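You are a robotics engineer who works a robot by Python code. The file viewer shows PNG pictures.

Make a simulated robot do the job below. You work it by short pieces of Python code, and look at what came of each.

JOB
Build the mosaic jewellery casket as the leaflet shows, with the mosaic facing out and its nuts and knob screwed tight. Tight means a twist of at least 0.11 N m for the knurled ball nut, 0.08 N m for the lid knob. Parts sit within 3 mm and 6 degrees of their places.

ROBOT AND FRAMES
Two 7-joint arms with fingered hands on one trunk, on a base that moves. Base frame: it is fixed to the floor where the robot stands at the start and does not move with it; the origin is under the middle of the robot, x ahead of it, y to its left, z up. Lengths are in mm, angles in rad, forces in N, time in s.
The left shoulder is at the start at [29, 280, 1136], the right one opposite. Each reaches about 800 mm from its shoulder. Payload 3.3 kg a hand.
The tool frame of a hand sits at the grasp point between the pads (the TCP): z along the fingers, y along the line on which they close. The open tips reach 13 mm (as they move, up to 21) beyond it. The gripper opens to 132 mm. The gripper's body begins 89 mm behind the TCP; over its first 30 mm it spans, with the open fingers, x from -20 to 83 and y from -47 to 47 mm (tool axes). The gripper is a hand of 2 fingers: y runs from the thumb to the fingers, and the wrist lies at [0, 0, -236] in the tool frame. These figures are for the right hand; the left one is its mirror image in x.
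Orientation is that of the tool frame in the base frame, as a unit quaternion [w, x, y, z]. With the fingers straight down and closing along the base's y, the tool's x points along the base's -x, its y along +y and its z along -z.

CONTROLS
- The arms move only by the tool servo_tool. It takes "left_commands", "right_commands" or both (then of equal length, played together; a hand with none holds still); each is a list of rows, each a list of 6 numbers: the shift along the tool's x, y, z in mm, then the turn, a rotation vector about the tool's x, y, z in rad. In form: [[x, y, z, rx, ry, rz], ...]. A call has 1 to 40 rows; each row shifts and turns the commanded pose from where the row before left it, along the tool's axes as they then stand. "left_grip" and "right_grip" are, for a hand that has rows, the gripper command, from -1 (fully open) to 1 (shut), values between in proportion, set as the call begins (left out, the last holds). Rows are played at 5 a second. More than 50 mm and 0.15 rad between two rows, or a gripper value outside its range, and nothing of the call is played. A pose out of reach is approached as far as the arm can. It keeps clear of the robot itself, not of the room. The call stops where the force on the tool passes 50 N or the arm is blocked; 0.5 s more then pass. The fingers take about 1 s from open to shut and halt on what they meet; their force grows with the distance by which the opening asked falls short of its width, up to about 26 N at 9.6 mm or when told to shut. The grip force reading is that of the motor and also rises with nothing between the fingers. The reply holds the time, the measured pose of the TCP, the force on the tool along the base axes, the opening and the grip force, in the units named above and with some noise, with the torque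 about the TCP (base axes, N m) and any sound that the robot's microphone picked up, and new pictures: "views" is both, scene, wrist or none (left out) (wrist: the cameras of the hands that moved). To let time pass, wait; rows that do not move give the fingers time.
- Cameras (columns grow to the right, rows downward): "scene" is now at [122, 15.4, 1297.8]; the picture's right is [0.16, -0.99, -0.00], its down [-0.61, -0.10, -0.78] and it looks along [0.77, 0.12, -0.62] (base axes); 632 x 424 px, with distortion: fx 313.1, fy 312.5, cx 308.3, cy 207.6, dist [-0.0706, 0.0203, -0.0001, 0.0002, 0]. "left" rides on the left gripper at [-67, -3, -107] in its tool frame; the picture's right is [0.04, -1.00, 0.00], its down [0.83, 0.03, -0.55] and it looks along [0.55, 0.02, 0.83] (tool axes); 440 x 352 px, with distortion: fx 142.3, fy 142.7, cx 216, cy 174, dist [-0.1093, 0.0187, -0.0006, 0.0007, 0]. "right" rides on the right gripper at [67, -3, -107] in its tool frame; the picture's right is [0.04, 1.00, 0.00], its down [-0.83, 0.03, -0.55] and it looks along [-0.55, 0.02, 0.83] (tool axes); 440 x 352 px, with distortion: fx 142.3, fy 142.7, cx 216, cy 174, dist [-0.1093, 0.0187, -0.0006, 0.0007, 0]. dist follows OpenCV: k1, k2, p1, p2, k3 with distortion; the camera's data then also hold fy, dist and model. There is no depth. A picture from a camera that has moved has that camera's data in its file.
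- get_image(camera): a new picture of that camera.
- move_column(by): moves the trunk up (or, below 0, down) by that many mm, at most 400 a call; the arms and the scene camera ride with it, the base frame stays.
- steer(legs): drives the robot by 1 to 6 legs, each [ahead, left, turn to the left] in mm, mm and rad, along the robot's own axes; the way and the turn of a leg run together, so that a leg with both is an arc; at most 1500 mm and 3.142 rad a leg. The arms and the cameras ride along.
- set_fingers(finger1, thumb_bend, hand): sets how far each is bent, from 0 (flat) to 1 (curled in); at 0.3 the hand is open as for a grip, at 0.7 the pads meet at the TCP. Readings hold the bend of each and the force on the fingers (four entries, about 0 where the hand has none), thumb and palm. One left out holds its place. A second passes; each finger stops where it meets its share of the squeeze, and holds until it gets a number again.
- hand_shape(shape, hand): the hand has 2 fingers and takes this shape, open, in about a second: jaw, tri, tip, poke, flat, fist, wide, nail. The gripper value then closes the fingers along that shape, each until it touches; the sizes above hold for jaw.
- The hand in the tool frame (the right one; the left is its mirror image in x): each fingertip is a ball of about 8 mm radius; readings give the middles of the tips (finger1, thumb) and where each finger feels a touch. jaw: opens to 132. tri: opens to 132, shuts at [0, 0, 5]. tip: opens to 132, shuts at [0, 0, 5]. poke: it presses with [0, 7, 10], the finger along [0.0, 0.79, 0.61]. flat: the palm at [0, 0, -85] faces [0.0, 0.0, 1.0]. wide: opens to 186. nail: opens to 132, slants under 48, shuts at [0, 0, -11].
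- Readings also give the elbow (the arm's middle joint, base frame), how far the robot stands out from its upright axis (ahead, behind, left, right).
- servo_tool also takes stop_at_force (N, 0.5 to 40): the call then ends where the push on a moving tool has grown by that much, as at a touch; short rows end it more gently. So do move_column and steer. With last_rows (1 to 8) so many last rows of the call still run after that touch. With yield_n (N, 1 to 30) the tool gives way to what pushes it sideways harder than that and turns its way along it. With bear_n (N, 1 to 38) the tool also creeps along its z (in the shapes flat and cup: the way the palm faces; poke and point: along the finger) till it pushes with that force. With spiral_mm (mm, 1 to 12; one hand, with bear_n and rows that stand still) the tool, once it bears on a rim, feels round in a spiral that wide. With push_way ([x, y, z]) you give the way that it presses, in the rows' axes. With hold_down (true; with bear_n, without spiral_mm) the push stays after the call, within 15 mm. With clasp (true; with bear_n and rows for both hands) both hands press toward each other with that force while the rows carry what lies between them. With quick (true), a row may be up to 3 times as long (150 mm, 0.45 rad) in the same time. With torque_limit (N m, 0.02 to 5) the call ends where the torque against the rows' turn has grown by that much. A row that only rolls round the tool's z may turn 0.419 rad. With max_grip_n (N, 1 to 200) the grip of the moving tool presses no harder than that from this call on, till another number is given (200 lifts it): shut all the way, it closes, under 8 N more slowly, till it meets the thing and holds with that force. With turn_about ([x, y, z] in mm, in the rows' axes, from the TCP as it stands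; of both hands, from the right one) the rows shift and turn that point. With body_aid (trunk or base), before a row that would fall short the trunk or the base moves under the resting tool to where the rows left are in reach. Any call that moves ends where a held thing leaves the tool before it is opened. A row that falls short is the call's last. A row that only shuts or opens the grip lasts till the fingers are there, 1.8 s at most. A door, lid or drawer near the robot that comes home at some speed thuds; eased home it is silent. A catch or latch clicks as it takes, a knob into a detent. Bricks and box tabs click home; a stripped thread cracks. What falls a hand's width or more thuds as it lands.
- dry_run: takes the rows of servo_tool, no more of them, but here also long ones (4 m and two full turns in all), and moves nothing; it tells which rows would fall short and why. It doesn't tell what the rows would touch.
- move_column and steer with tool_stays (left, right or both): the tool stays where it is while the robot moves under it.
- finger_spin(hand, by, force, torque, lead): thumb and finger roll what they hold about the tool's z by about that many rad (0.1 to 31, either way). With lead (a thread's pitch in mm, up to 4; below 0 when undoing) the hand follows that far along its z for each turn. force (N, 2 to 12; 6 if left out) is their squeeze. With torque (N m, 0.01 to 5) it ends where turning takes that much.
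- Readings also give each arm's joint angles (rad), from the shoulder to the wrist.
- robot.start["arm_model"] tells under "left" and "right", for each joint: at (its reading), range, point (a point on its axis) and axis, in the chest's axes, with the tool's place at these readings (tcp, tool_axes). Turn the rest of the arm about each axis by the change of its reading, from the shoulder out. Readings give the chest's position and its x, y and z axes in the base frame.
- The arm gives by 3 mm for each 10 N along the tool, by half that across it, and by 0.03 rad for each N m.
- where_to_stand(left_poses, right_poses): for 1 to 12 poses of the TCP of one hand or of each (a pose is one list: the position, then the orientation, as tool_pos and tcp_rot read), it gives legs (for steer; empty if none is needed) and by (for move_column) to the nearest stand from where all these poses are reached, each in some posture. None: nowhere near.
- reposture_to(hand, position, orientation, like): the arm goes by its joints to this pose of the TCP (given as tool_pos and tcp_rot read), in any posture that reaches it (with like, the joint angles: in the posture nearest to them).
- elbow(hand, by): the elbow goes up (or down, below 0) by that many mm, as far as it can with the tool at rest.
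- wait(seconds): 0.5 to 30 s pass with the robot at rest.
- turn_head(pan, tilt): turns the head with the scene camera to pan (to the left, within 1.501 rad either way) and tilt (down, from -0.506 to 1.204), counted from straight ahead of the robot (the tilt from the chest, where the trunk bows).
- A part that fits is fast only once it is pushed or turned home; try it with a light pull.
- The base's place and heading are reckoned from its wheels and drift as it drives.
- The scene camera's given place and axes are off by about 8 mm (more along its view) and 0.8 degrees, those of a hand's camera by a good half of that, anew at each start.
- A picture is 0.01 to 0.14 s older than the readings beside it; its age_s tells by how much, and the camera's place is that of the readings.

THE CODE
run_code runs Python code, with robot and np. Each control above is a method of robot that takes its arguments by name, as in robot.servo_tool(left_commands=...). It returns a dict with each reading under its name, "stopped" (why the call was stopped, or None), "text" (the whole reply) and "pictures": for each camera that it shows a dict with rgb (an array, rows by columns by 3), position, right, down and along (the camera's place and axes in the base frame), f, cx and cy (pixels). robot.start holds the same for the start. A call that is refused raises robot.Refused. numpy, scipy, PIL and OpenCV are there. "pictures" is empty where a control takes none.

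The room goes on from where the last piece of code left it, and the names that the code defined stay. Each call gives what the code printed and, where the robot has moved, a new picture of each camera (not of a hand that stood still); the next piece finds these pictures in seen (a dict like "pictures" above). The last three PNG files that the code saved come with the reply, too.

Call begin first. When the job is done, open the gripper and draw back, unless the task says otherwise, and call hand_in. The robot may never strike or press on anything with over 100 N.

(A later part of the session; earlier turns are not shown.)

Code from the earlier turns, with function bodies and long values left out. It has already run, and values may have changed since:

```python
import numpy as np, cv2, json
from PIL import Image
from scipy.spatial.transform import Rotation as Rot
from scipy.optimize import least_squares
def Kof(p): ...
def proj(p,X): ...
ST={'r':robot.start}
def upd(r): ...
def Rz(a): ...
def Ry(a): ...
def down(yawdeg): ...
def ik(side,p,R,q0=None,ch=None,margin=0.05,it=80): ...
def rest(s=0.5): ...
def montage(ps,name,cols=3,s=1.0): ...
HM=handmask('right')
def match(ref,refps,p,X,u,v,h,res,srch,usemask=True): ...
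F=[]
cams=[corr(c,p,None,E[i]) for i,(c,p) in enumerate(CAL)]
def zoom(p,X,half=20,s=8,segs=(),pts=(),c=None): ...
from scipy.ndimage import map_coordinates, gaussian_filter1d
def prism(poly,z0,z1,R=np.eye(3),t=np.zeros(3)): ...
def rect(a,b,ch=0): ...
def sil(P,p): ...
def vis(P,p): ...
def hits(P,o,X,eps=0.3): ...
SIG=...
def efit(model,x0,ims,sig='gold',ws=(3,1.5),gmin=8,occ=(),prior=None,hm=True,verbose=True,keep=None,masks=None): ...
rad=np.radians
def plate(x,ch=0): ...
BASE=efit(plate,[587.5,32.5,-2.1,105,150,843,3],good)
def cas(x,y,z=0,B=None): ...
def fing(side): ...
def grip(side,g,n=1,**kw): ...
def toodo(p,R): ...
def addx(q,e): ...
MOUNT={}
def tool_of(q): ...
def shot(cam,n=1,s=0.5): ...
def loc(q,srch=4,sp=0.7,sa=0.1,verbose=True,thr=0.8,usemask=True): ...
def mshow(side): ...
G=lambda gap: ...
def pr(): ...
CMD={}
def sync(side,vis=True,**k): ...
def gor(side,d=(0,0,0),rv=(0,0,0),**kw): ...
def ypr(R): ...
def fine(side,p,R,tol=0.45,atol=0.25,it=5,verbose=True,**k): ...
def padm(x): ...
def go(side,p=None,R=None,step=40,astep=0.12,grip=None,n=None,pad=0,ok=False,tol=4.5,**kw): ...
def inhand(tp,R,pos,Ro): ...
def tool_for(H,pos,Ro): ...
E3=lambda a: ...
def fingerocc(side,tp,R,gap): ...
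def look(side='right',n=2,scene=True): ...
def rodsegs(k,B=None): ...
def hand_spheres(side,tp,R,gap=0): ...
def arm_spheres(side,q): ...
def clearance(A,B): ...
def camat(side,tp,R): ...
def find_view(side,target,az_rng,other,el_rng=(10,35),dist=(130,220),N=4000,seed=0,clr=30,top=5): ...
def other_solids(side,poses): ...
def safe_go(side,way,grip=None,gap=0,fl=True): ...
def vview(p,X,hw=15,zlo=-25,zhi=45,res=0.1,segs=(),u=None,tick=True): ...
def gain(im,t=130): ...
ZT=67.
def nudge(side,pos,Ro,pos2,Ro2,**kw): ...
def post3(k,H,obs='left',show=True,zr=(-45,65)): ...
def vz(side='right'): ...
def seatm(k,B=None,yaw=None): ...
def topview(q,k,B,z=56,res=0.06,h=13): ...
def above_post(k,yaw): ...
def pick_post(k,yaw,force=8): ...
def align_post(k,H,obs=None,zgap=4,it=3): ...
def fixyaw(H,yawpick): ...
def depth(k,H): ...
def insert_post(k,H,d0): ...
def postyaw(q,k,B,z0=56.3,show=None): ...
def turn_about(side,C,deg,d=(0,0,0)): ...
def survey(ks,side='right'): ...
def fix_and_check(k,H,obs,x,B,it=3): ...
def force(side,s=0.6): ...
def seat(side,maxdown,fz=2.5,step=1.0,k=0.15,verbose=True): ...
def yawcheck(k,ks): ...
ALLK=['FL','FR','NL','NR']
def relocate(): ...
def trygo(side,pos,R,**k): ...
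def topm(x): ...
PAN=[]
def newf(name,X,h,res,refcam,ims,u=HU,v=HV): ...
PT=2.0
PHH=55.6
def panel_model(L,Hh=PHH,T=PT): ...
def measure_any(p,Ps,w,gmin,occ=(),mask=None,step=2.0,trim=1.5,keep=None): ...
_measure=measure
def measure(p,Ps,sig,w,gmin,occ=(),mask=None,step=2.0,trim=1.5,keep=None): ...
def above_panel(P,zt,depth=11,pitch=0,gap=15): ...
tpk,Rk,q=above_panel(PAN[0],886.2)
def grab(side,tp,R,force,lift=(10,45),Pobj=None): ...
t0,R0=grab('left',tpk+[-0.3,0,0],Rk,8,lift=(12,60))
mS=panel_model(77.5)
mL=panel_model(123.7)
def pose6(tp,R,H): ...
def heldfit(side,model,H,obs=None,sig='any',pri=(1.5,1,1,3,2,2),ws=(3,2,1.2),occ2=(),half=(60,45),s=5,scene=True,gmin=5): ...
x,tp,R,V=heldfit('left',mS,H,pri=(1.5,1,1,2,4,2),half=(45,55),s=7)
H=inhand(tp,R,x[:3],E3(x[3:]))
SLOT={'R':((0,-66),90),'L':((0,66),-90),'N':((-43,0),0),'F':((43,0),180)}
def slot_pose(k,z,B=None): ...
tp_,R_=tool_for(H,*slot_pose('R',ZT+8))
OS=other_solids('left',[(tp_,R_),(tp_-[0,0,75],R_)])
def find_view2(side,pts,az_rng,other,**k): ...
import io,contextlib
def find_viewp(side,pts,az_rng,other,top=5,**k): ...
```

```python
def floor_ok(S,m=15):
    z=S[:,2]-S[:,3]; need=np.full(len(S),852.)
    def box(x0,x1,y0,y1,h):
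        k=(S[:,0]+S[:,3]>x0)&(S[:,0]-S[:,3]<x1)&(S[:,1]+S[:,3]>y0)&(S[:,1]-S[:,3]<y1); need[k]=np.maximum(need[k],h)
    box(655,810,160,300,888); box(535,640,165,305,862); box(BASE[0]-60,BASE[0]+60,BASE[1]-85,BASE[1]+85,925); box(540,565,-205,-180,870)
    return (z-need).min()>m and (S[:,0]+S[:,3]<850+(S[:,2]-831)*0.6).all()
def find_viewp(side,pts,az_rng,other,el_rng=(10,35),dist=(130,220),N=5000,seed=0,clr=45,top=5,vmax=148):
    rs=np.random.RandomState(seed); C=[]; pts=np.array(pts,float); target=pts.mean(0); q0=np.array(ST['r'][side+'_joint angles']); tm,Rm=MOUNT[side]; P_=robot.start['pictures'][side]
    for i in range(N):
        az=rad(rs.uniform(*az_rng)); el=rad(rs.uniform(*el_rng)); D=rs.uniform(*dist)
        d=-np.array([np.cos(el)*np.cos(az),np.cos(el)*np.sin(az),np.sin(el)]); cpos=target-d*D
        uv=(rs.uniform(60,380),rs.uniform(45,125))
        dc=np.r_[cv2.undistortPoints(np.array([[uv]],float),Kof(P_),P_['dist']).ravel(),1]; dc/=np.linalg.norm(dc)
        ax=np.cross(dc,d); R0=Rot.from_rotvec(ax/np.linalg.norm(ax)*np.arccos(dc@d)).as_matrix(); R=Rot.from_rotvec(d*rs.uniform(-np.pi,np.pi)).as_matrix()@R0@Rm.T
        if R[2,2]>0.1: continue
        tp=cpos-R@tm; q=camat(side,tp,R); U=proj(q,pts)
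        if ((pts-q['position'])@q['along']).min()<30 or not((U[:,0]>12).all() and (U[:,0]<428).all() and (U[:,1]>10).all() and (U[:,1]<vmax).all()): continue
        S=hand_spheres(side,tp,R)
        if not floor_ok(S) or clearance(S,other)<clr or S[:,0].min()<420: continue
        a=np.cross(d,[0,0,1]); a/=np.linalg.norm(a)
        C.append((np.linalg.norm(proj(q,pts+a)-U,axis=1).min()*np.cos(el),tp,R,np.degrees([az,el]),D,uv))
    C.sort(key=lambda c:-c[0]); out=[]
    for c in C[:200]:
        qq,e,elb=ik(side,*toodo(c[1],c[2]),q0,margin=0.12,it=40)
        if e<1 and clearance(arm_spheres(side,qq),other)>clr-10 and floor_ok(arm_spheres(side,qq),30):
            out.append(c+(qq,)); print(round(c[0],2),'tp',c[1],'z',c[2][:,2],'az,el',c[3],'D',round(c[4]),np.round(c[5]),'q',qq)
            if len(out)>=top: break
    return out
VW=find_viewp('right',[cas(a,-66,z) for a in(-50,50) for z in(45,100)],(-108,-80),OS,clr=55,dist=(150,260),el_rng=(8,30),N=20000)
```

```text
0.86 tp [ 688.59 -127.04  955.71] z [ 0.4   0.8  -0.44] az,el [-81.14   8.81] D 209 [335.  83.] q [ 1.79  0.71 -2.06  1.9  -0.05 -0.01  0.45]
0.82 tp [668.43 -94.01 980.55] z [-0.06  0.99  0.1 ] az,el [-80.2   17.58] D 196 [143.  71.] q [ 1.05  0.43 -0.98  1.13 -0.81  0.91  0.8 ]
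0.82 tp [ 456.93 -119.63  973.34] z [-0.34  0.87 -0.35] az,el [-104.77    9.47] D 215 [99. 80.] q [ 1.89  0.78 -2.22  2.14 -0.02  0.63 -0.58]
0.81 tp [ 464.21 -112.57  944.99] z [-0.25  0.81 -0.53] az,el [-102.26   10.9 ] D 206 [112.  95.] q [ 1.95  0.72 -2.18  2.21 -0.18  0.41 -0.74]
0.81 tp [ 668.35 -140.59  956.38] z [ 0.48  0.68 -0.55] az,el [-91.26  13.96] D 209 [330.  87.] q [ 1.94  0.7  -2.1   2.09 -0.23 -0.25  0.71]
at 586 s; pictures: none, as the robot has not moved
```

```python
_,tpR,RR=VW[4][:3]
safe_go('right',[(tpR+[-60,-120,70],RR),(tpR+[0,-30,30],RR),(tpR,RR)])
upd(robot.turn_head(pan=0.2,tilt=0.85))
def postsolids(B=None): return [seatm(k,B) for k in ALLK]
PLACED=[]
def placed_solids(B=None):
    out=[]
    for k in PLACED:
        p_,R_=slot_pose(k,0,B); out+= (mS if k in 'LR' else mL)(np.r_[p_,Rot.from_matrix(R_).as_euler('xyz',degrees=True)])
    return out
def refine_cam(q,occ,verbose=False,sp=0.6,sa=0.08):
    """shift the camera so that the casket (plate and posts) fits; the casket is the local reference"""
    def m(e):
        dR=Rot.from_rotvec(rad(e[3:])).as_matrix(); o=[]
        for P in plate(BASE)+postsolids():
            P=dict(P); c=q['position']; P['V']=(P['V']-c)@dR.T+c+e[:3]; P['Fp']=(P['Fp']-c)@dR.T+c+e[:3]; P['Fn']=P['Fn']@dR.T; P['c']=P['V'].mean(0); o.append(P)
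        return o
    pp=padm(np.r_[cas(0.7,0.6,3.5),0,0,BASE[2]])
    e=efit(m,np.zeros(6),[q],'gold',hm=False,occ=list(occ)+pp+placed_solids(),ws=(2.5,1.2),prior=[sp,sp,sp,sa,sa,sa],verbose=verbose)
    dR=Rot.from_rotvec(rad(e[3:])).as_matrix()
    return addx(q,np.r_[-dR.T@e[:3],-rad(e[3:])]),e
def slotfit(k,model,H,side='left',obs='right',pri=(1,1,1,1.5,2,1.5),zr=(40,135),target=None,res=0.14,sig='any',gmin=5,ws=(2.5,1.2),hw=None):
    q,qs,tp,R,occ=look(side,3); V=[q,qs]
    if obs: V.append(loc(shot(obs,3,0),usemask=False,verbose=False))
    M0=model(pose6(tp,R,H)); E_=[]
    for i in range(len(V)):
        o2=occ+M0
        if V[i]['cam'] not in(side,'scene'): o2=o2+fingerocc(obs,*tool_of(V[i]),ST['r'][obs+'_finger_gap'])
        V[i],e=refine_cam(V[i],o2); E_.append(e[:3])
    print('cam shifts',*E_)
    tp,R=tool_of(V[0]); occ=fingerocc(side,tp,R,ST['r'][side+'_finger_gap']); x0=pose6(tp,R,H); R0=E3(x0[3:])
    def full(y): return np.r_[x0[:3]+R0@y[:3],Rot.from_matrix(R0@E3(y[3:])).as_euler('xyz',degrees=True)]
    y=efit(lambda y:model(full(y)),np.zeros(6),V,sig,hm=False,occ=occ+postsolids()+placed_solids(),ws=ws,prior=pri,gmin=gmin,verbose=False); x=full(y); M=model(x)
    p_,Rs=target if target is not None else slot_pose(k,0)
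    f=lambda x:np.r_[Rs.T@(x[:3]-p_),Rot.from_matrix(Rs.T@E3(x[3:])).as_euler('xyz',degrees=True)]
    print('slot axes (across, along, up | tilts, yaw): pred',f(x0),' fit',f(x))
    ims=[]
    for v in V:
        segs=[sg for m_ in M for sg in vis(m_,v)]+[sg+((0,255,0),) for P in postsolids() for sg in vis(P,v)]
        ims.append(gain(zoom(v,x[:3]+[0,0,5],(60,55),5,segs)))
    montage(ims,'a.png',3)
    return x,tp,R,V,f(x)
x,tp,R,V,e=slotfit('R',mS,H)
```

```text
path clearance 65 floor ok True ik err 0.0
cam shifts [ 0.07 -0.1   1.3 ] [-0.36 -0.19  0.27] [-0.13 -2.44 -0.68]
slot axes (across, along, up | tilts, yaw): pred [ 1.98  2.14 73.71 -0.18  0.22 -0.23]  fit [ 2.35  2.5  74.77 -0.41  0.01 -0.1 ]
at 594 s; pictures: scene, right, a.png
```

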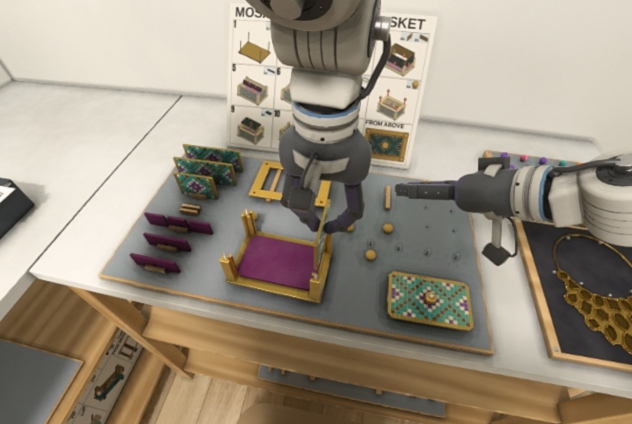

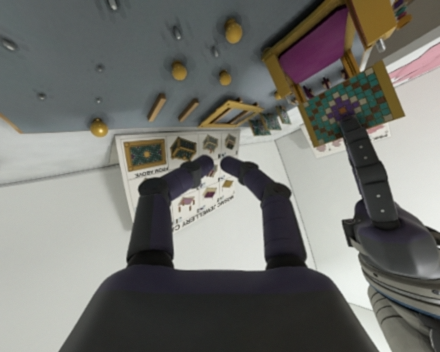

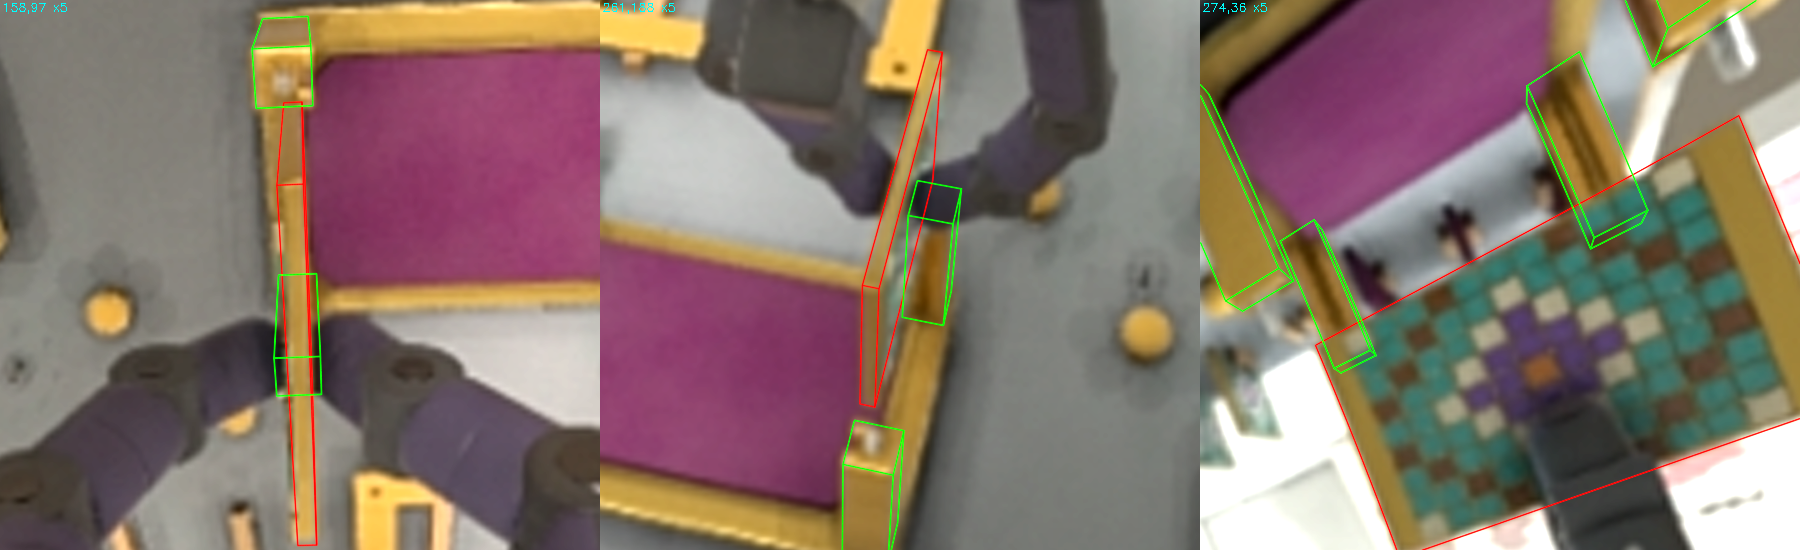

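```python
H=inhand(tp,R,x[:3],E3(x[3:]))
def slot_align(k,model,H,x,z,obs='right',it=3,tol=(0.35,0.4,0.35),side='left',target=None,**kw):
    for i in range(it):
        p_,Rs=slot_pose(k,z) if target is None else (target[0]+[0,0,z],target[1]); g=1 if i==0 else 0.7
        Ro=E3(x[3:]); dr=Rot.from_matrix(Rs@Ro.T).as_rotvec()*g
        nudge(side,x[:3],Ro,x[:3]+g*(p_-x[:3]),Rot.from_rotvec(dr).as_matrix()@Ro,step=5)
        x,tp,R,V,e=slotfit(k,model,H,side,obs,target=target,**kw)
        if abs(e[0])<tol[0] and abs(e[1])<tol[1] and abs(e[3])<tol[2] and abs(e[5])<tol[2] and abs(e[4])<0.8: break
    return x,tp,R,V,e
x,tp,R,V,e=slot_align('R',mS,H,x,71,it=2)
assert abs(e[1])<1.2
x,tp,R,V,e=slot_align('R',mS,H,x,59.5)
def faceviews(k,V,x,model,zc=58,res=0.12):
    p_,Rs=slot_pose(k,zc); L=43 if k in'LR' else 66; ims=[]
    M=model(x)[0]
    for v in V:
        for s in(-1,1):
            ims.append(gain(vview(v,p_+Rs@[0,s*(L-4),0],14,-22,22,res,vis(M,v)+[sg+((0,255,0),) for P in postsolids() for sg in vis(P,v) if np.linalg.norm(P['c'][:2]-(p_+Rs@[0,s*L,0])[:2])<5])))
            ims.append(gain(vview(v,p_+Rs@[0,s*(L-4),0],14,-22,22,res)))
    montage(ims,'b.png',len(V)*2 if len(V)<3 else 6)
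faceviews('R',V,x,mS)
```

```text
cam shifts [ 0.11 -0.07  0.74] [-0.5  -0.2   0.25] [ 0.21 -2.64 -0.51]
slot axes (across, along, up | tilts, yaw): pred [-0.73 -1.11 71.44 -0.19 -0.04  0.15]  fit [-0.45 -1.09 70.88 -0.06 -0.34  0.1 ]
cam shifts [ 0.06 -0.13  0.43] [-0.55 -0.18  0.37] [-1.4  -3.2  -6.44]
slot axes (across, along, up | tilts, yaw): pred [-0.37 -0.03 72.25 -0.25 -0.04  0.19]  fit [-0.11 -0.43 72.78  0.39 -0.27 -0.01]
cam shifts [ 0.02 -0.1   0.77] [-0.71 -0.17  0.35] [-1.73 -3.3  -7.5 ]
slot axes (across, along, up | tilts, yaw): pred [ 0.31  0.59 59.54 -0.27  0.37  0.24]  fit [ 0.61  0.4  60.44  0.46 -0.   -0.08]
cam shifts [ 0.14 -0.13  1.15] [-0.71 -0.18  0.39] [-1.8  -3.72 -8.23]
slot axes (across, along, up | tilts, yaw): pred [ 0.03 -0.   58.92 -0.66  0.15  0.18]  fit [ 0.3  -0.22 59.85  0.26 -0.18 -0.06]
at 599 s; pictures: scene, left, a.png, b.png
```

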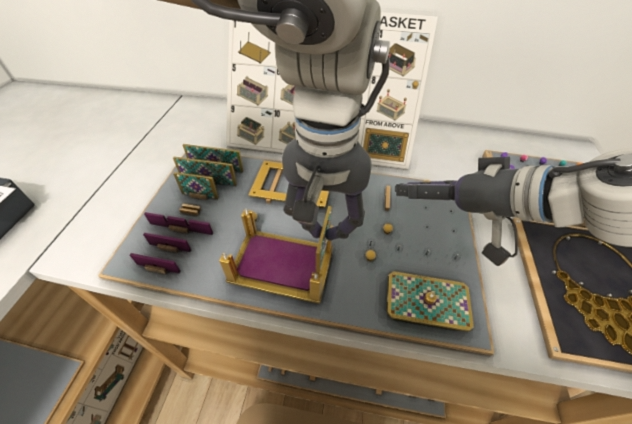

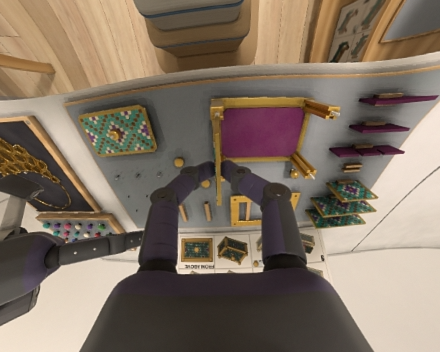

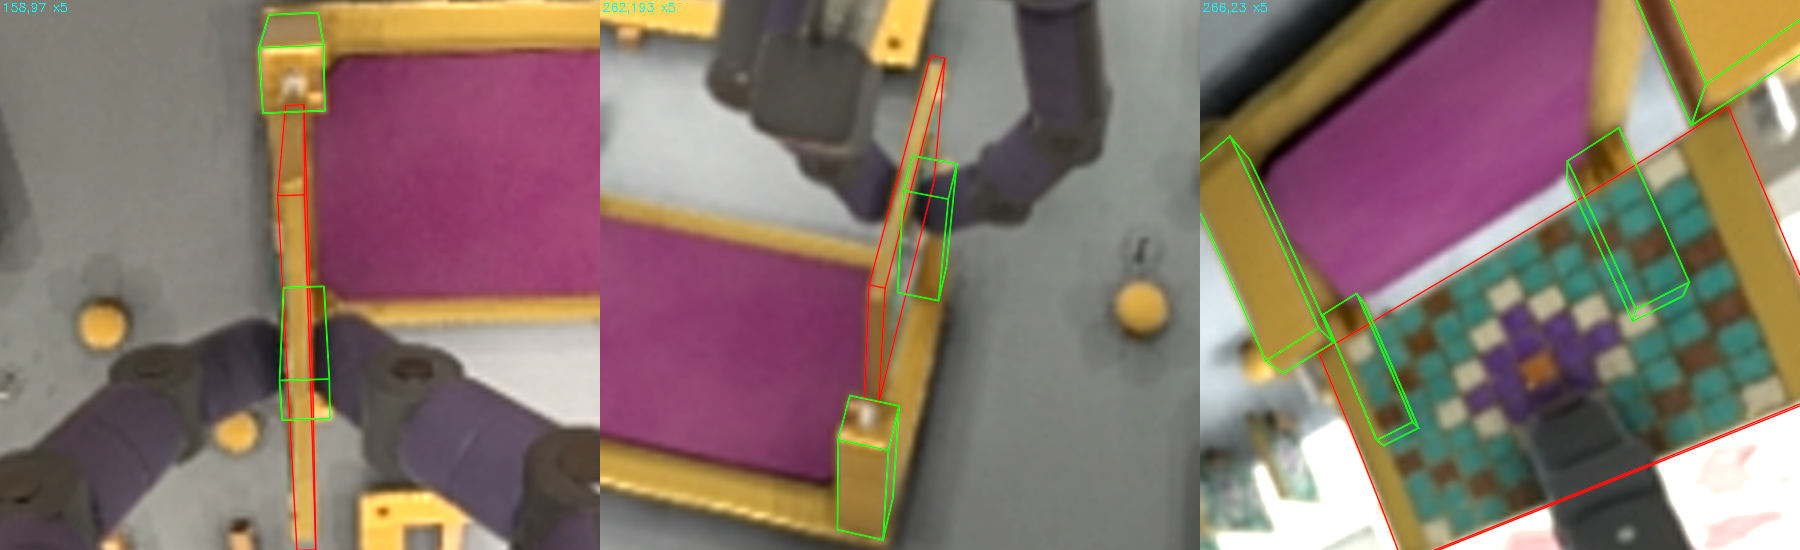

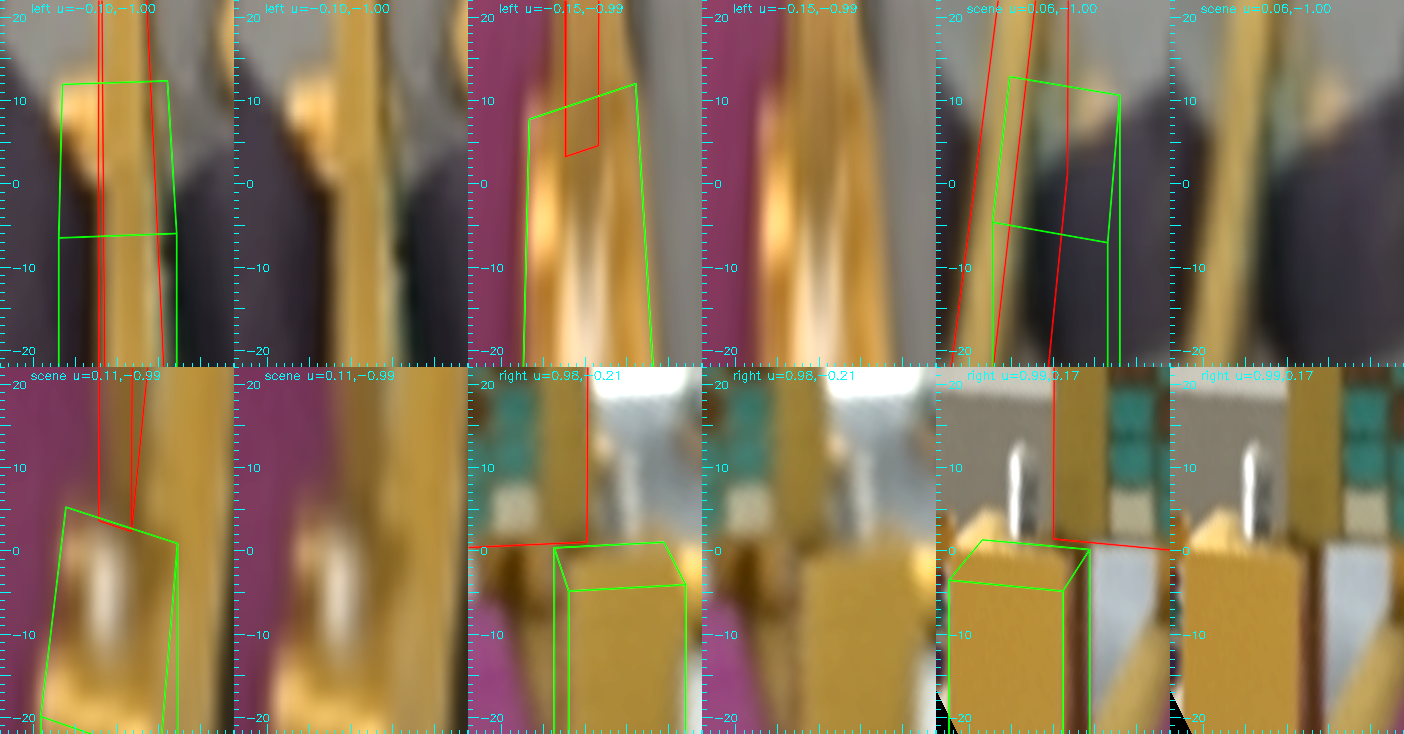

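```python
def robust_lsq(fun,x0,nprior,fs,**kw):
    def loss(z):
        rho=np.vstack([np.log1p(z),1/(1+z),-1/(1+z)**2]); rho[0,-nprior:]=z[-nprior:]; rho[1,-nprior:]=1; rho[2,-nprior:]=0; return rho
    return least_squares(fun,x0,loss=loss,f_scale=fs,**kw)
def loc(q,srch=4,sp=0.8,sa=0.1,verbose=True,thr=0.8,usemask=True):
    e=np.zeros(6)
    for s_ in (srch,2.4):
        qq=addx(q,e); O=[]
        for f in F:
            if not f['on']: continue
            s=f['res']*round(s_*(1.5 if f['name'].startswith('leaf') else 1)/f['res'])
            m=match(f['ref'],f['rp'],qq,f['X'],f['u'],f['v'],f['h'],f['res'],s,usemask)
            if m and m[1]>thr: O.append((f['X'],m[0],f['name']))
        if not O:
            if verbose: print('loc',q['cam'],'no landmarks')
            return q
        X=np.array([o[0] for o in O]); U=np.array([o[1] for o in O]); sc=np.r_[[sp]*3,[rad(sa)]*3]
        s=robust_lsq(lambda x:np.r_[(proj(addx(q,x*sc),X)-U).ravel(),x*0.1],e/sc,6,0.25); e=s.x*sc
    r=np.linalg.norm(s.fun[:-6].reshape(-1,2),axis=1)
    if verbose: print('loc',q['cam'],len(O),'d',e[:3],np.degrees(e[3:]),'med',round(float(np.median(r)),2))
    return addx(q,e)
def efit(model,x0,ims,sig='gold',ws=(3,1.5),gmin=8,occ=(),prior=None,hm=True,verbose=True,keep=None,masks=None):
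    x=np.array(x0,float); x0=x.copy()
    for w in ws:
        Ps=model(x); M=[]
        for i,p in enumerate(ims):
            mk=masks[i] if masks is not None else (HM if hm and p['cam']!='scene' else None)
            m=measure(p,Ps,sig,w,gmin,occ,mk,keep=keep)
            if m: M.append((p,np.array([e[:3] for e in m]),np.array([e[3] for e in m]),np.array([e[4] for e in m]),np.array([e[5] for e in m])))
        def res(d):
            Ps=model(x0+d); off=np.cumsum([0]+[len(P['V']) for P in Ps]); V=np.concatenate([P['V'] for P in Ps]); o=[]
            for p,I,s,q,n in M:
                A=V[off[I[:,0]]+I[:,1]];B=V[off[I[:,0]]+I[:,2]]; o.append(((proj(p,A+s[:,None]*(B-A))-q)*n).sum(1))
            o.append(d*(0.5/np.array(prior,float) if prior is not None else 0.01))
            return np.concatenate(o)
        s=robust_lsq(res,x-x0,len(x),0.3); x=x0+s.x
    r=s.fun[:-len(x)]
    try: sd=np.sqrt(np.diag(np.linalg.inv(s.jac.T@s.jac)))*0.5
    except Exception: sd=None
    if verbose: print('fit',x,'sd',sd,'n',len(r),'med',round(float(np.median(abs(r))),2) if len(r) else None)
    return x
qr=shot('right',2); loc(qr,usemask=False); ql=shot('left',2); loc(ql)
x,tp,R,V,e=slotfit('R',mS,H); faceviews('R',V[2:],x,mS,res=0.08)
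```

```text
loc right 8 d [ 1.04 -0.04  0.01] [ 0.04 -0.12  0.22] med 0.2
loc left 9 d [ 1.96 -0.04  1.04] [-0.06 -0.08  0.09] med 0.07
cam shifts [-0.02 -0.1   0.76] [-0.24 -0.29  0.24] [-0.64 -1.13 -0.97]
slot axes (across, along, up | tilts, yaw): pred [-0.17  0.01 59.04 -0.59  0.18  0.17]  fit [ 0.14 -0.03 58.93 -0.56 -0.19 -0.05]
at 600 s; pictures: scene, a.png, b.png
```

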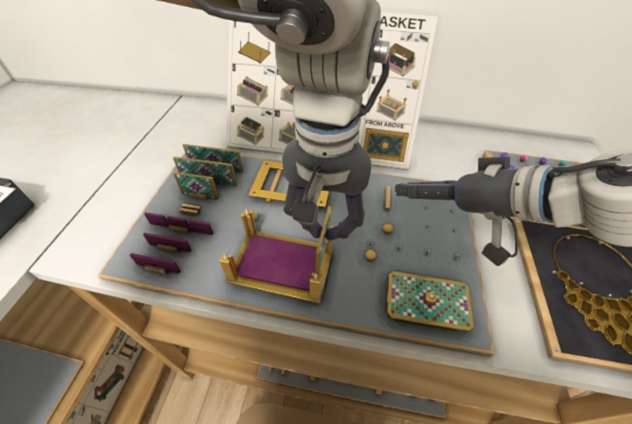

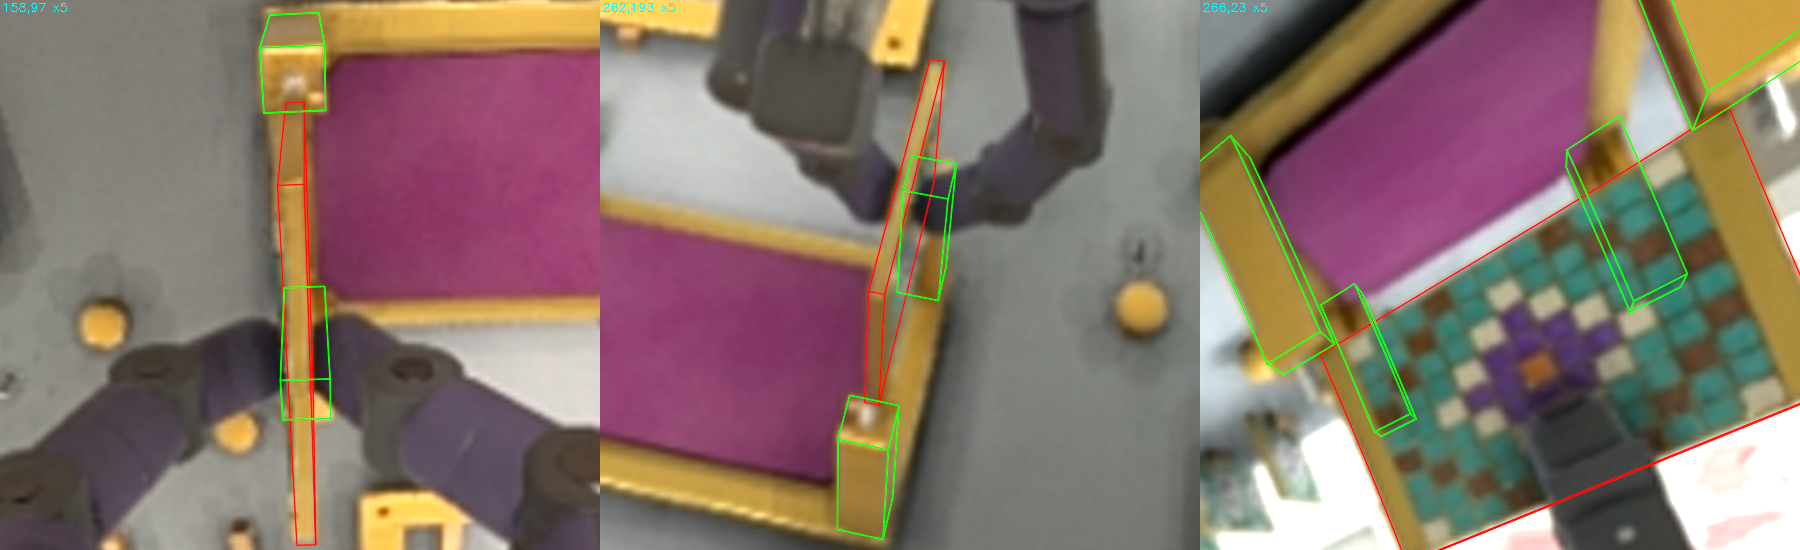

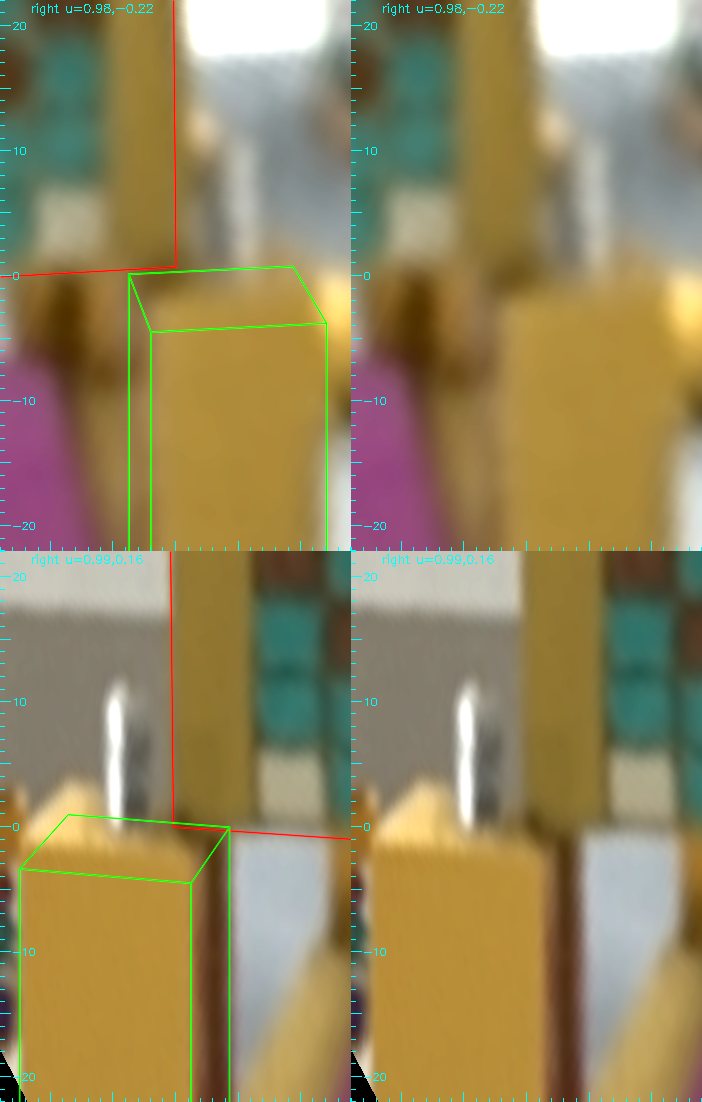

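```python
H=inhand(tp,R,x[:3],E3(x[3:]))
r=gor('left',[0.2,-0.1,-11],step=1.2,stop_at_force=2.5,ok=True); rest(); mshow('left')
x,tp,R,V,e=slotfit('R',mS,H); faceviews('R',V[2:],x,mS,res=0.1)
```

```text
msg: stopped in row 6 (left hand): the force on the tool changed by as much as was asked; the commanded pose now lies on the row's line, as far along as the tool got
t=602.1 left p=[576.04 -29.12 946.9 ] ypr=[175.56   0.73   1.  ] F=[-1.3, -0.1, -0.3] M=[0.0, 0.03, 0.0] gap=1.5 gf=7.6 stop=stopped in row 6 (left hand): the force on the tool changed by as much as was asked; the commanded pose now lies on the row's line, as far along as the tool got
t=602.6 left p=[575.94 -29.12 946.9 ] ypr=[175.56   0.73   1.  ] F=[-0.2, 0.2, 0.2] M=[0.01, 0.02, 0.02] gap=1.5 gf=8.0 stop=None
cam shifts [ 0.02 -0.26  0.78] [-0.22 -0.27  0.16] [-0.56 -1.29 -0.95]
slot axes (across, along, up | tilts, yaw): pred [-0.07 -0.06 56.02 -0.58 -0.22 -0.05]  fit [ 0.83 -1.66 56.53 -2.8  -1.35 -0.22]
at 603 s; pictures: scene, a.png, b.png
```

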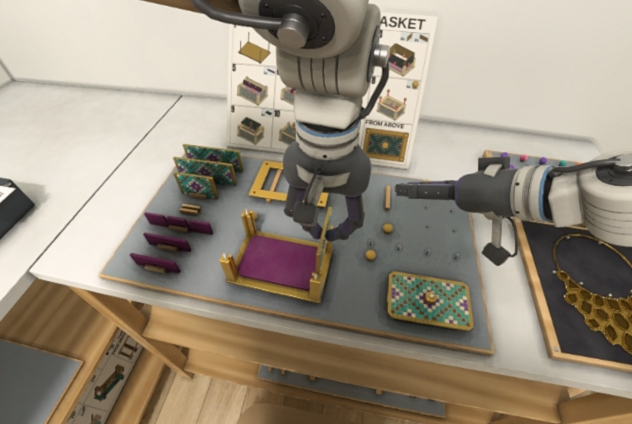

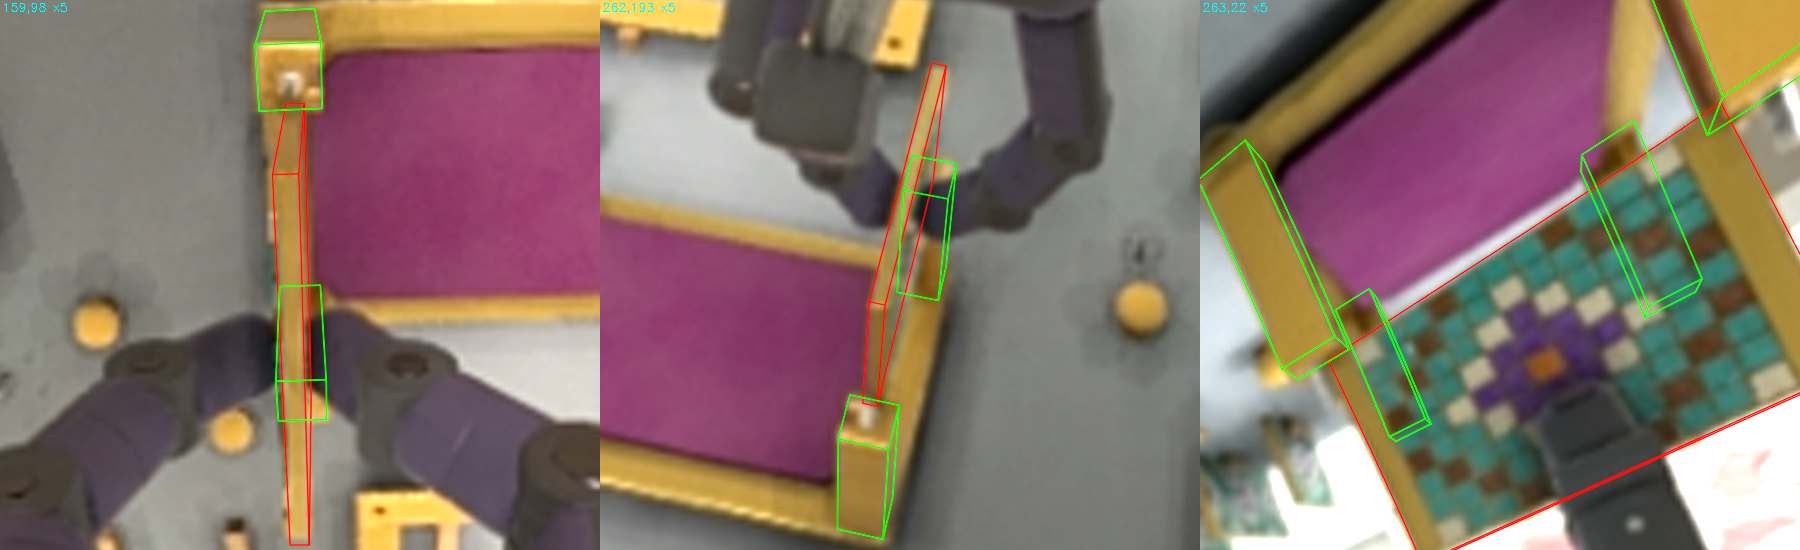

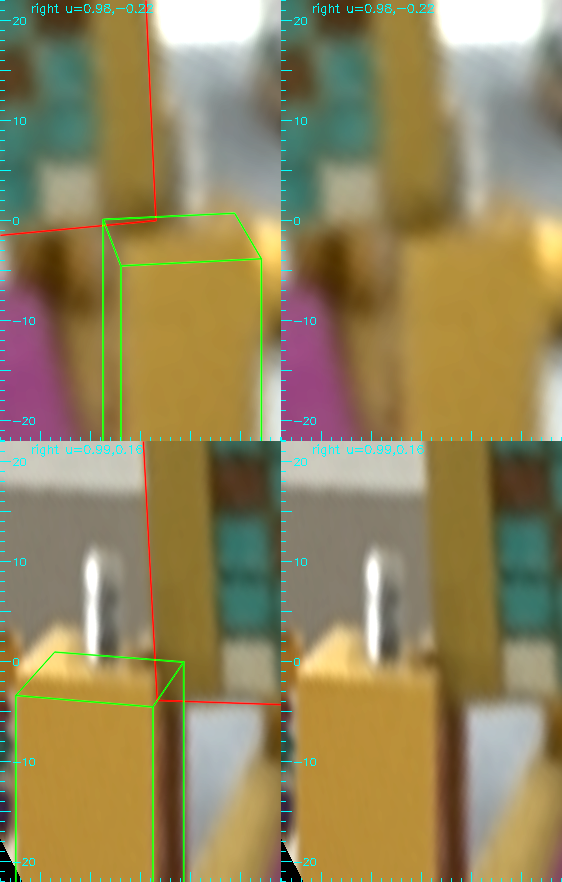

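```python
CMD['left']=(tp.copy(),R.copy())
gor('left',[0,0,3.5],step=2)
x,tp,R,V,e=slotfit('R',mS,inhand(*tool_of(V[0]),x[:3],E3(x[3:])),pri=(1,1,1,2,2,1.5)); H=inhand(tp,R,x[:3],E3(x[3:]))
p_,Rs=slot_pose('R',0); tg=(p_+Rs@[0.3,0.4,0],Rs@E3([-0.5,0,-0.3]))
x,tp,R,V,e=slot_align('R',mS,H,x,59,target=tg,tol=(0.3,0.3,0.35)); faceviews('R',V[2:],x,mS,res=0.1)
```

```text
cam shifts [-0.06 -0.23  0.52] [-0.23 -0.32  0.27] [-0.61 -1.29 -0.93]
slot axes (across, along, up | tilts, yaw): pred [ 0.25 -2.04 59.6  -2.83 -1.31 -0.2 ]  fit [-0.94 -1.08 59.35 -1.37 -0.06 -0.12]
cam shifts [-0.13 -0.24  0.56] [-0.27 -0.27  0.23] [-0.6  -1.18 -1.01]
slot axes (across, along, up | tilts, yaw): pred [ 0.53 -0.58 58.75  0.03 -0.01 -0.28]  fit [ 0.66 -0.5  58.85 -0.04 -0.3  -0.42]
cam shifts [-0.09 -0.27  0.66] [-0.26 -0.26  0.24] [-0.6  -1.19 -1.  ]
slot axes (across, along, up | tilts, yaw): pred [-0.55 -0.74 58.95 -0.03  0.4   0.23]  fit [-0.48 -0.71 59.   -0.08  0.21  0.1 ]
cam shifts [-0.1  -0.22  0.63] [-0.25 -0.27  0.22] [-0.64 -1.21 -0.97]
slot axes (across, along, up | tilts, yaw): pred [-0.53 -0.71 58.94 -0.02  0.4   0.24]  fit [-0.54 -0.74 59.13 -0.16  0.29  0.13]
at 607 s; pictures: scene, a.png, b.png
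```

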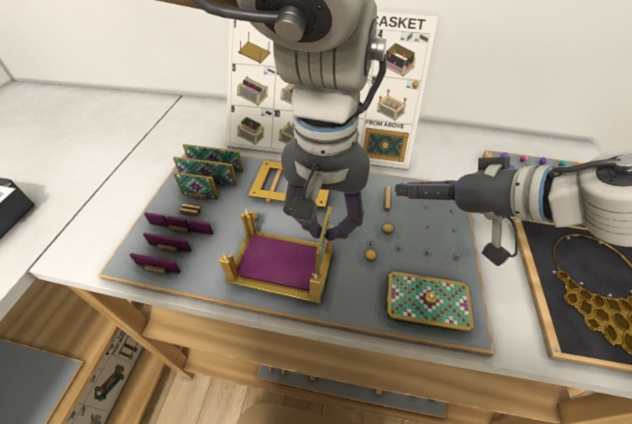

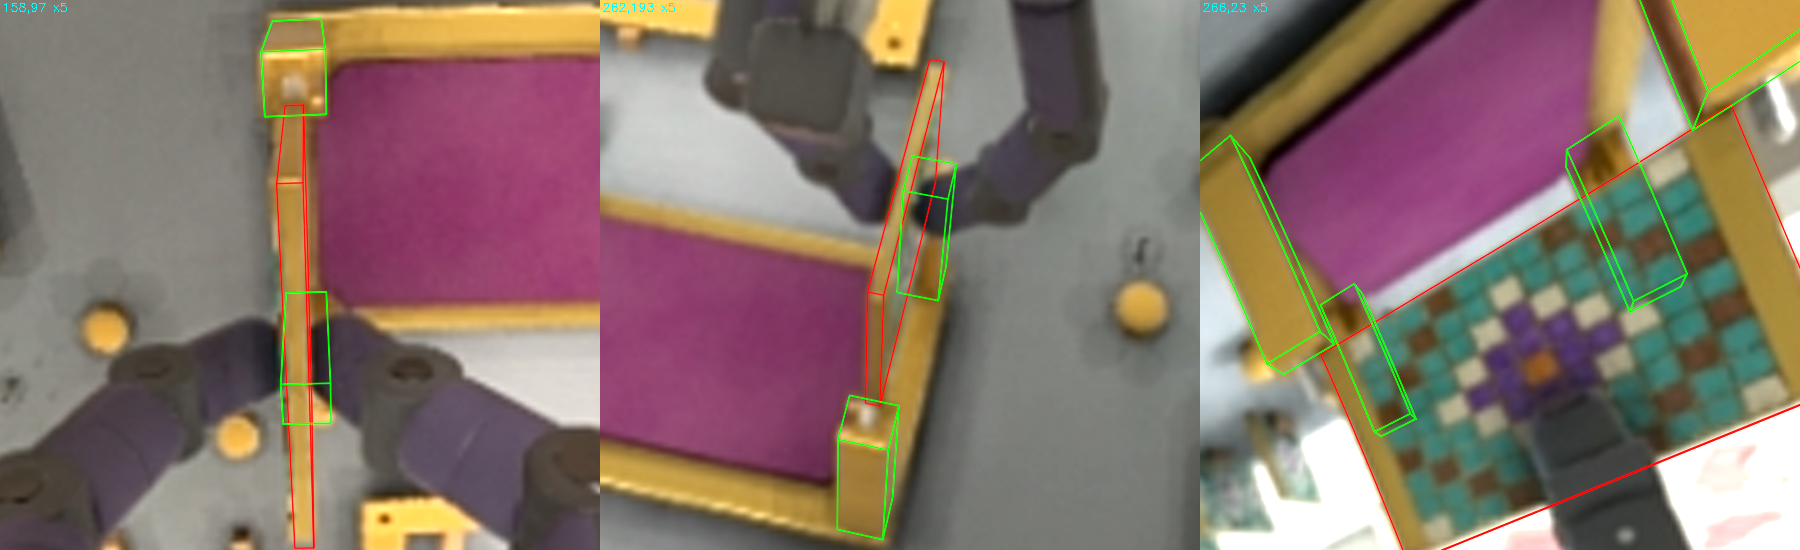

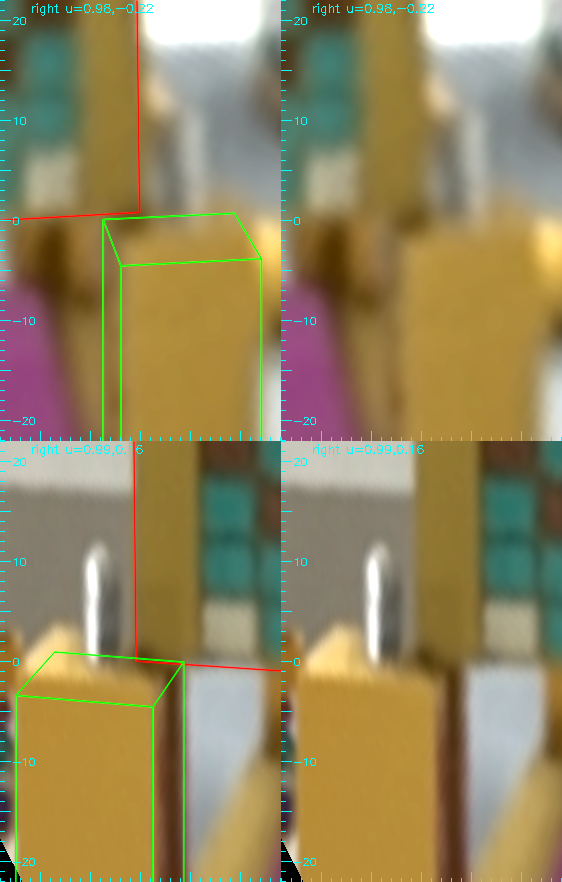

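```python
gor('left',[0,0,3.5],step=2)
def refine_cam(q,occ,verbose=False,sp=0.8,sa=0.1,ws=(2.5,1.2)):
    def m(e):
        dR=Rot.from_rotvec(rad(e[3:])).as_matrix(); o=[]
        for P in plate(BASE)+postsolids():
            P=dict(P); c=q['position']; P['V']=(P['V']-c)@dR.T+c+e[:3]; P['Fp']=(P['Fp']-c)@dR.T+c+e[:3]; P['Fn']=P['Fn']@dR.T; P['c']=P['V'].mean(0); o.append(P)
        return o
    pp=padm(np.r_[cas(0.7,0.6,3.5),0,0,BASE[2]])
    e=efit(m,np.zeros(6),[q],'gold',hm=False,occ=list(occ)+pp+placed_solids(),ws=ws,prior=[sp,sp,sp,sa,sa,sa],verbose=verbose)
    dR=Rot.from_rotvec(rad(e[3:])).as_matrix()
    return addx(q,np.r_[-dR.T@e[:3],-rad(e[3:])]),e
qr0=shot('right',4); qr=loc(qr0,usemask=False)
tp,R=vz('left'); M0=mS(pose6(tp,R,H))
qr2,e=refine_cam(qr,M0+fingerocc('left',tp,R,2),True,2,0.3,(4,3,1.5))
def casview(v,C,half=(70,60),s=6,extra=()):
    return gain(zoom(v,C,half,s,[sg+((0,255,0),) for P in postsolids()+plate(BASE) for sg in vis(P,v)]+[sg for k in ALLK for sg in rodsegs(k)]+[sg for P in extra for sg in vis(P,v)]))
montage([casview(v,cas(0,-66,45),extra=M0) for v in(qr0,qr2)],'a.png',2)
```

```text
loc right 8 d [ 1.1  -0.01 -0.02] [ 0.04 -0.11  0.22] med 0.2
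fit [-0.29 -1.43 -1.95  0.15 -0.13  0.26] sd [0.47 0.57 0.97 0.22 0.18 0.14] n 155 med 0.19
at 609 s; pictures: scene, a.png
```

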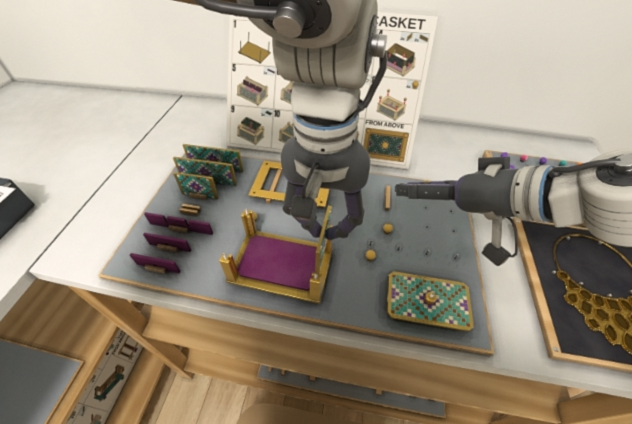

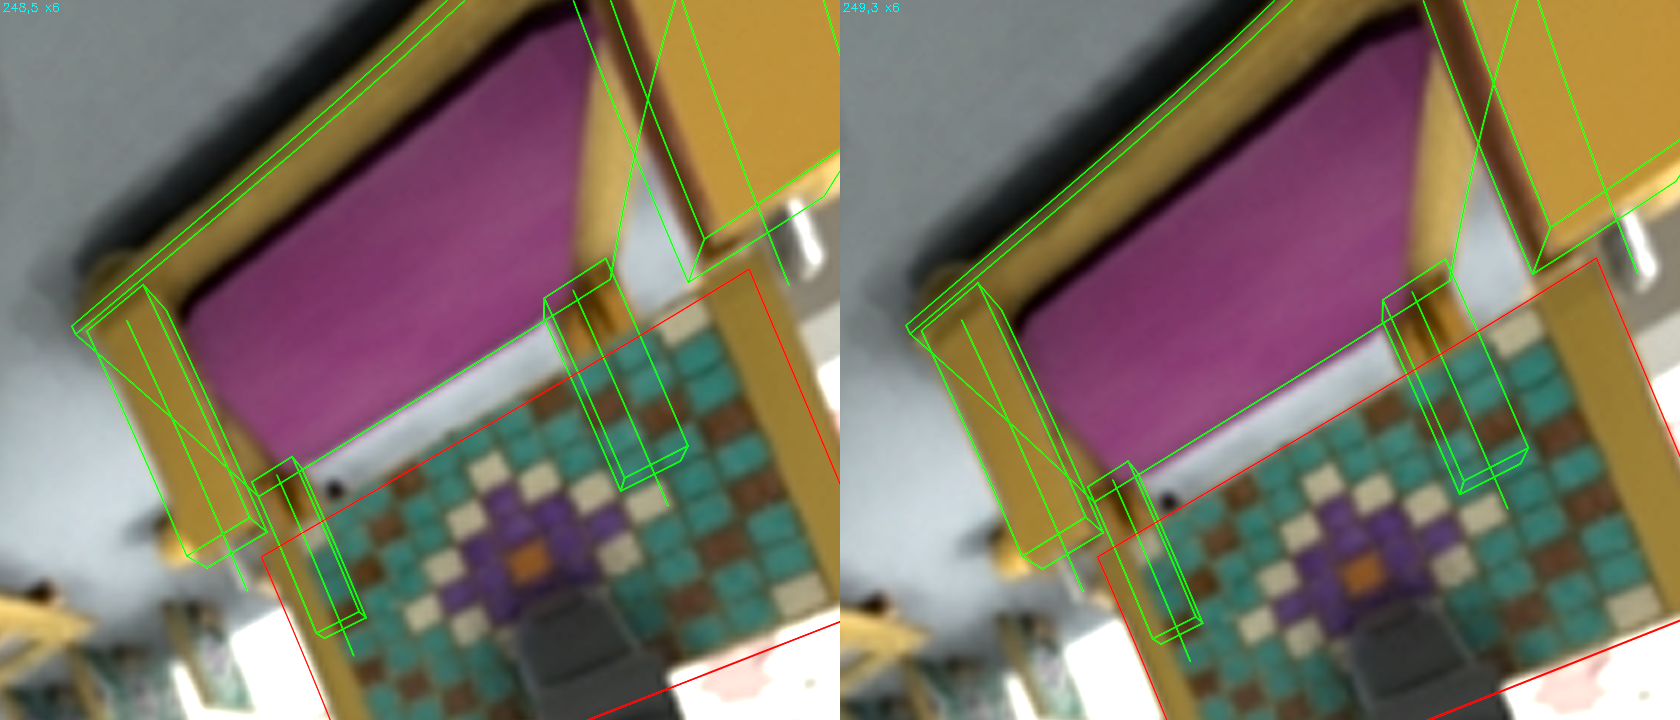

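```python
PH=56.3
def refine_cam(q,occ,verbose=False,sp=0.8,sa=0.1,ws=(2.5,1.2)):
    d=cas(0,0,30)-q['position']; low=-d[2]/np.linalg.norm(d)<0.55
    if low: ws=(3.5,2,1.2); sp=1.5; sa=0.15
    def m(e):
        dR=Rot.from_rotvec(rad(e[3:])).as_matrix(); o=[]
        for P in ([] if low else plate(BASE))+postsolids():
            P=dict(P); c=q['position']; P['V']=(P['V']-c)@dR.T+c+e[:3]; P['Fp']=(P['Fp']-c)@dR.T+c+e[:3]; P['Fn']=P['Fn']@dR.T; P['c']=P['V'].mean(0); o.append(P)
        return o
    pp=padm(np.r_[cas(0.7,0.6,3.5),0,0,BASE[2]])
    e=efit(m,np.zeros(6),[q],'any' if low else 'gold',hm=False,occ=list(occ)+pp+placed_solids(),ws=ws,prior=[sp,sp,sp,sa,sa,sa],verbose=verbose,keep=(lambda X:X[:,2]>BASE[5]+8) if low else None,gmin=6)
    dR=Rot.from_rotvec(rad(e[3:])).as_matrix()
    return addx(q,np.r_[-dR.T@e[:3],-rad(e[3:])]),e
x,tp,R,V,e=slotfit('R',mS,H,pri=(1,1,2,2,2,1.5),ws=(3.5,2,1.2)); faceviews('R',V[2:],x,mS,res=0.1)
```

```text
cam shifts [ 0.05 -0.1   0.79] [-0.37 -0.3   0.27] [-1.14 -1.19 -0.7 ]
slot axes (across, along, up | tilts, yaw): pred [-0.01  1.12 61.83 -0.51  0.46 -0.12]  fit [-0.08  1.27 61.57 -0.59  0.32 -0.1 ]
at 610 s; pictures: scene, a.png, b.png
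```

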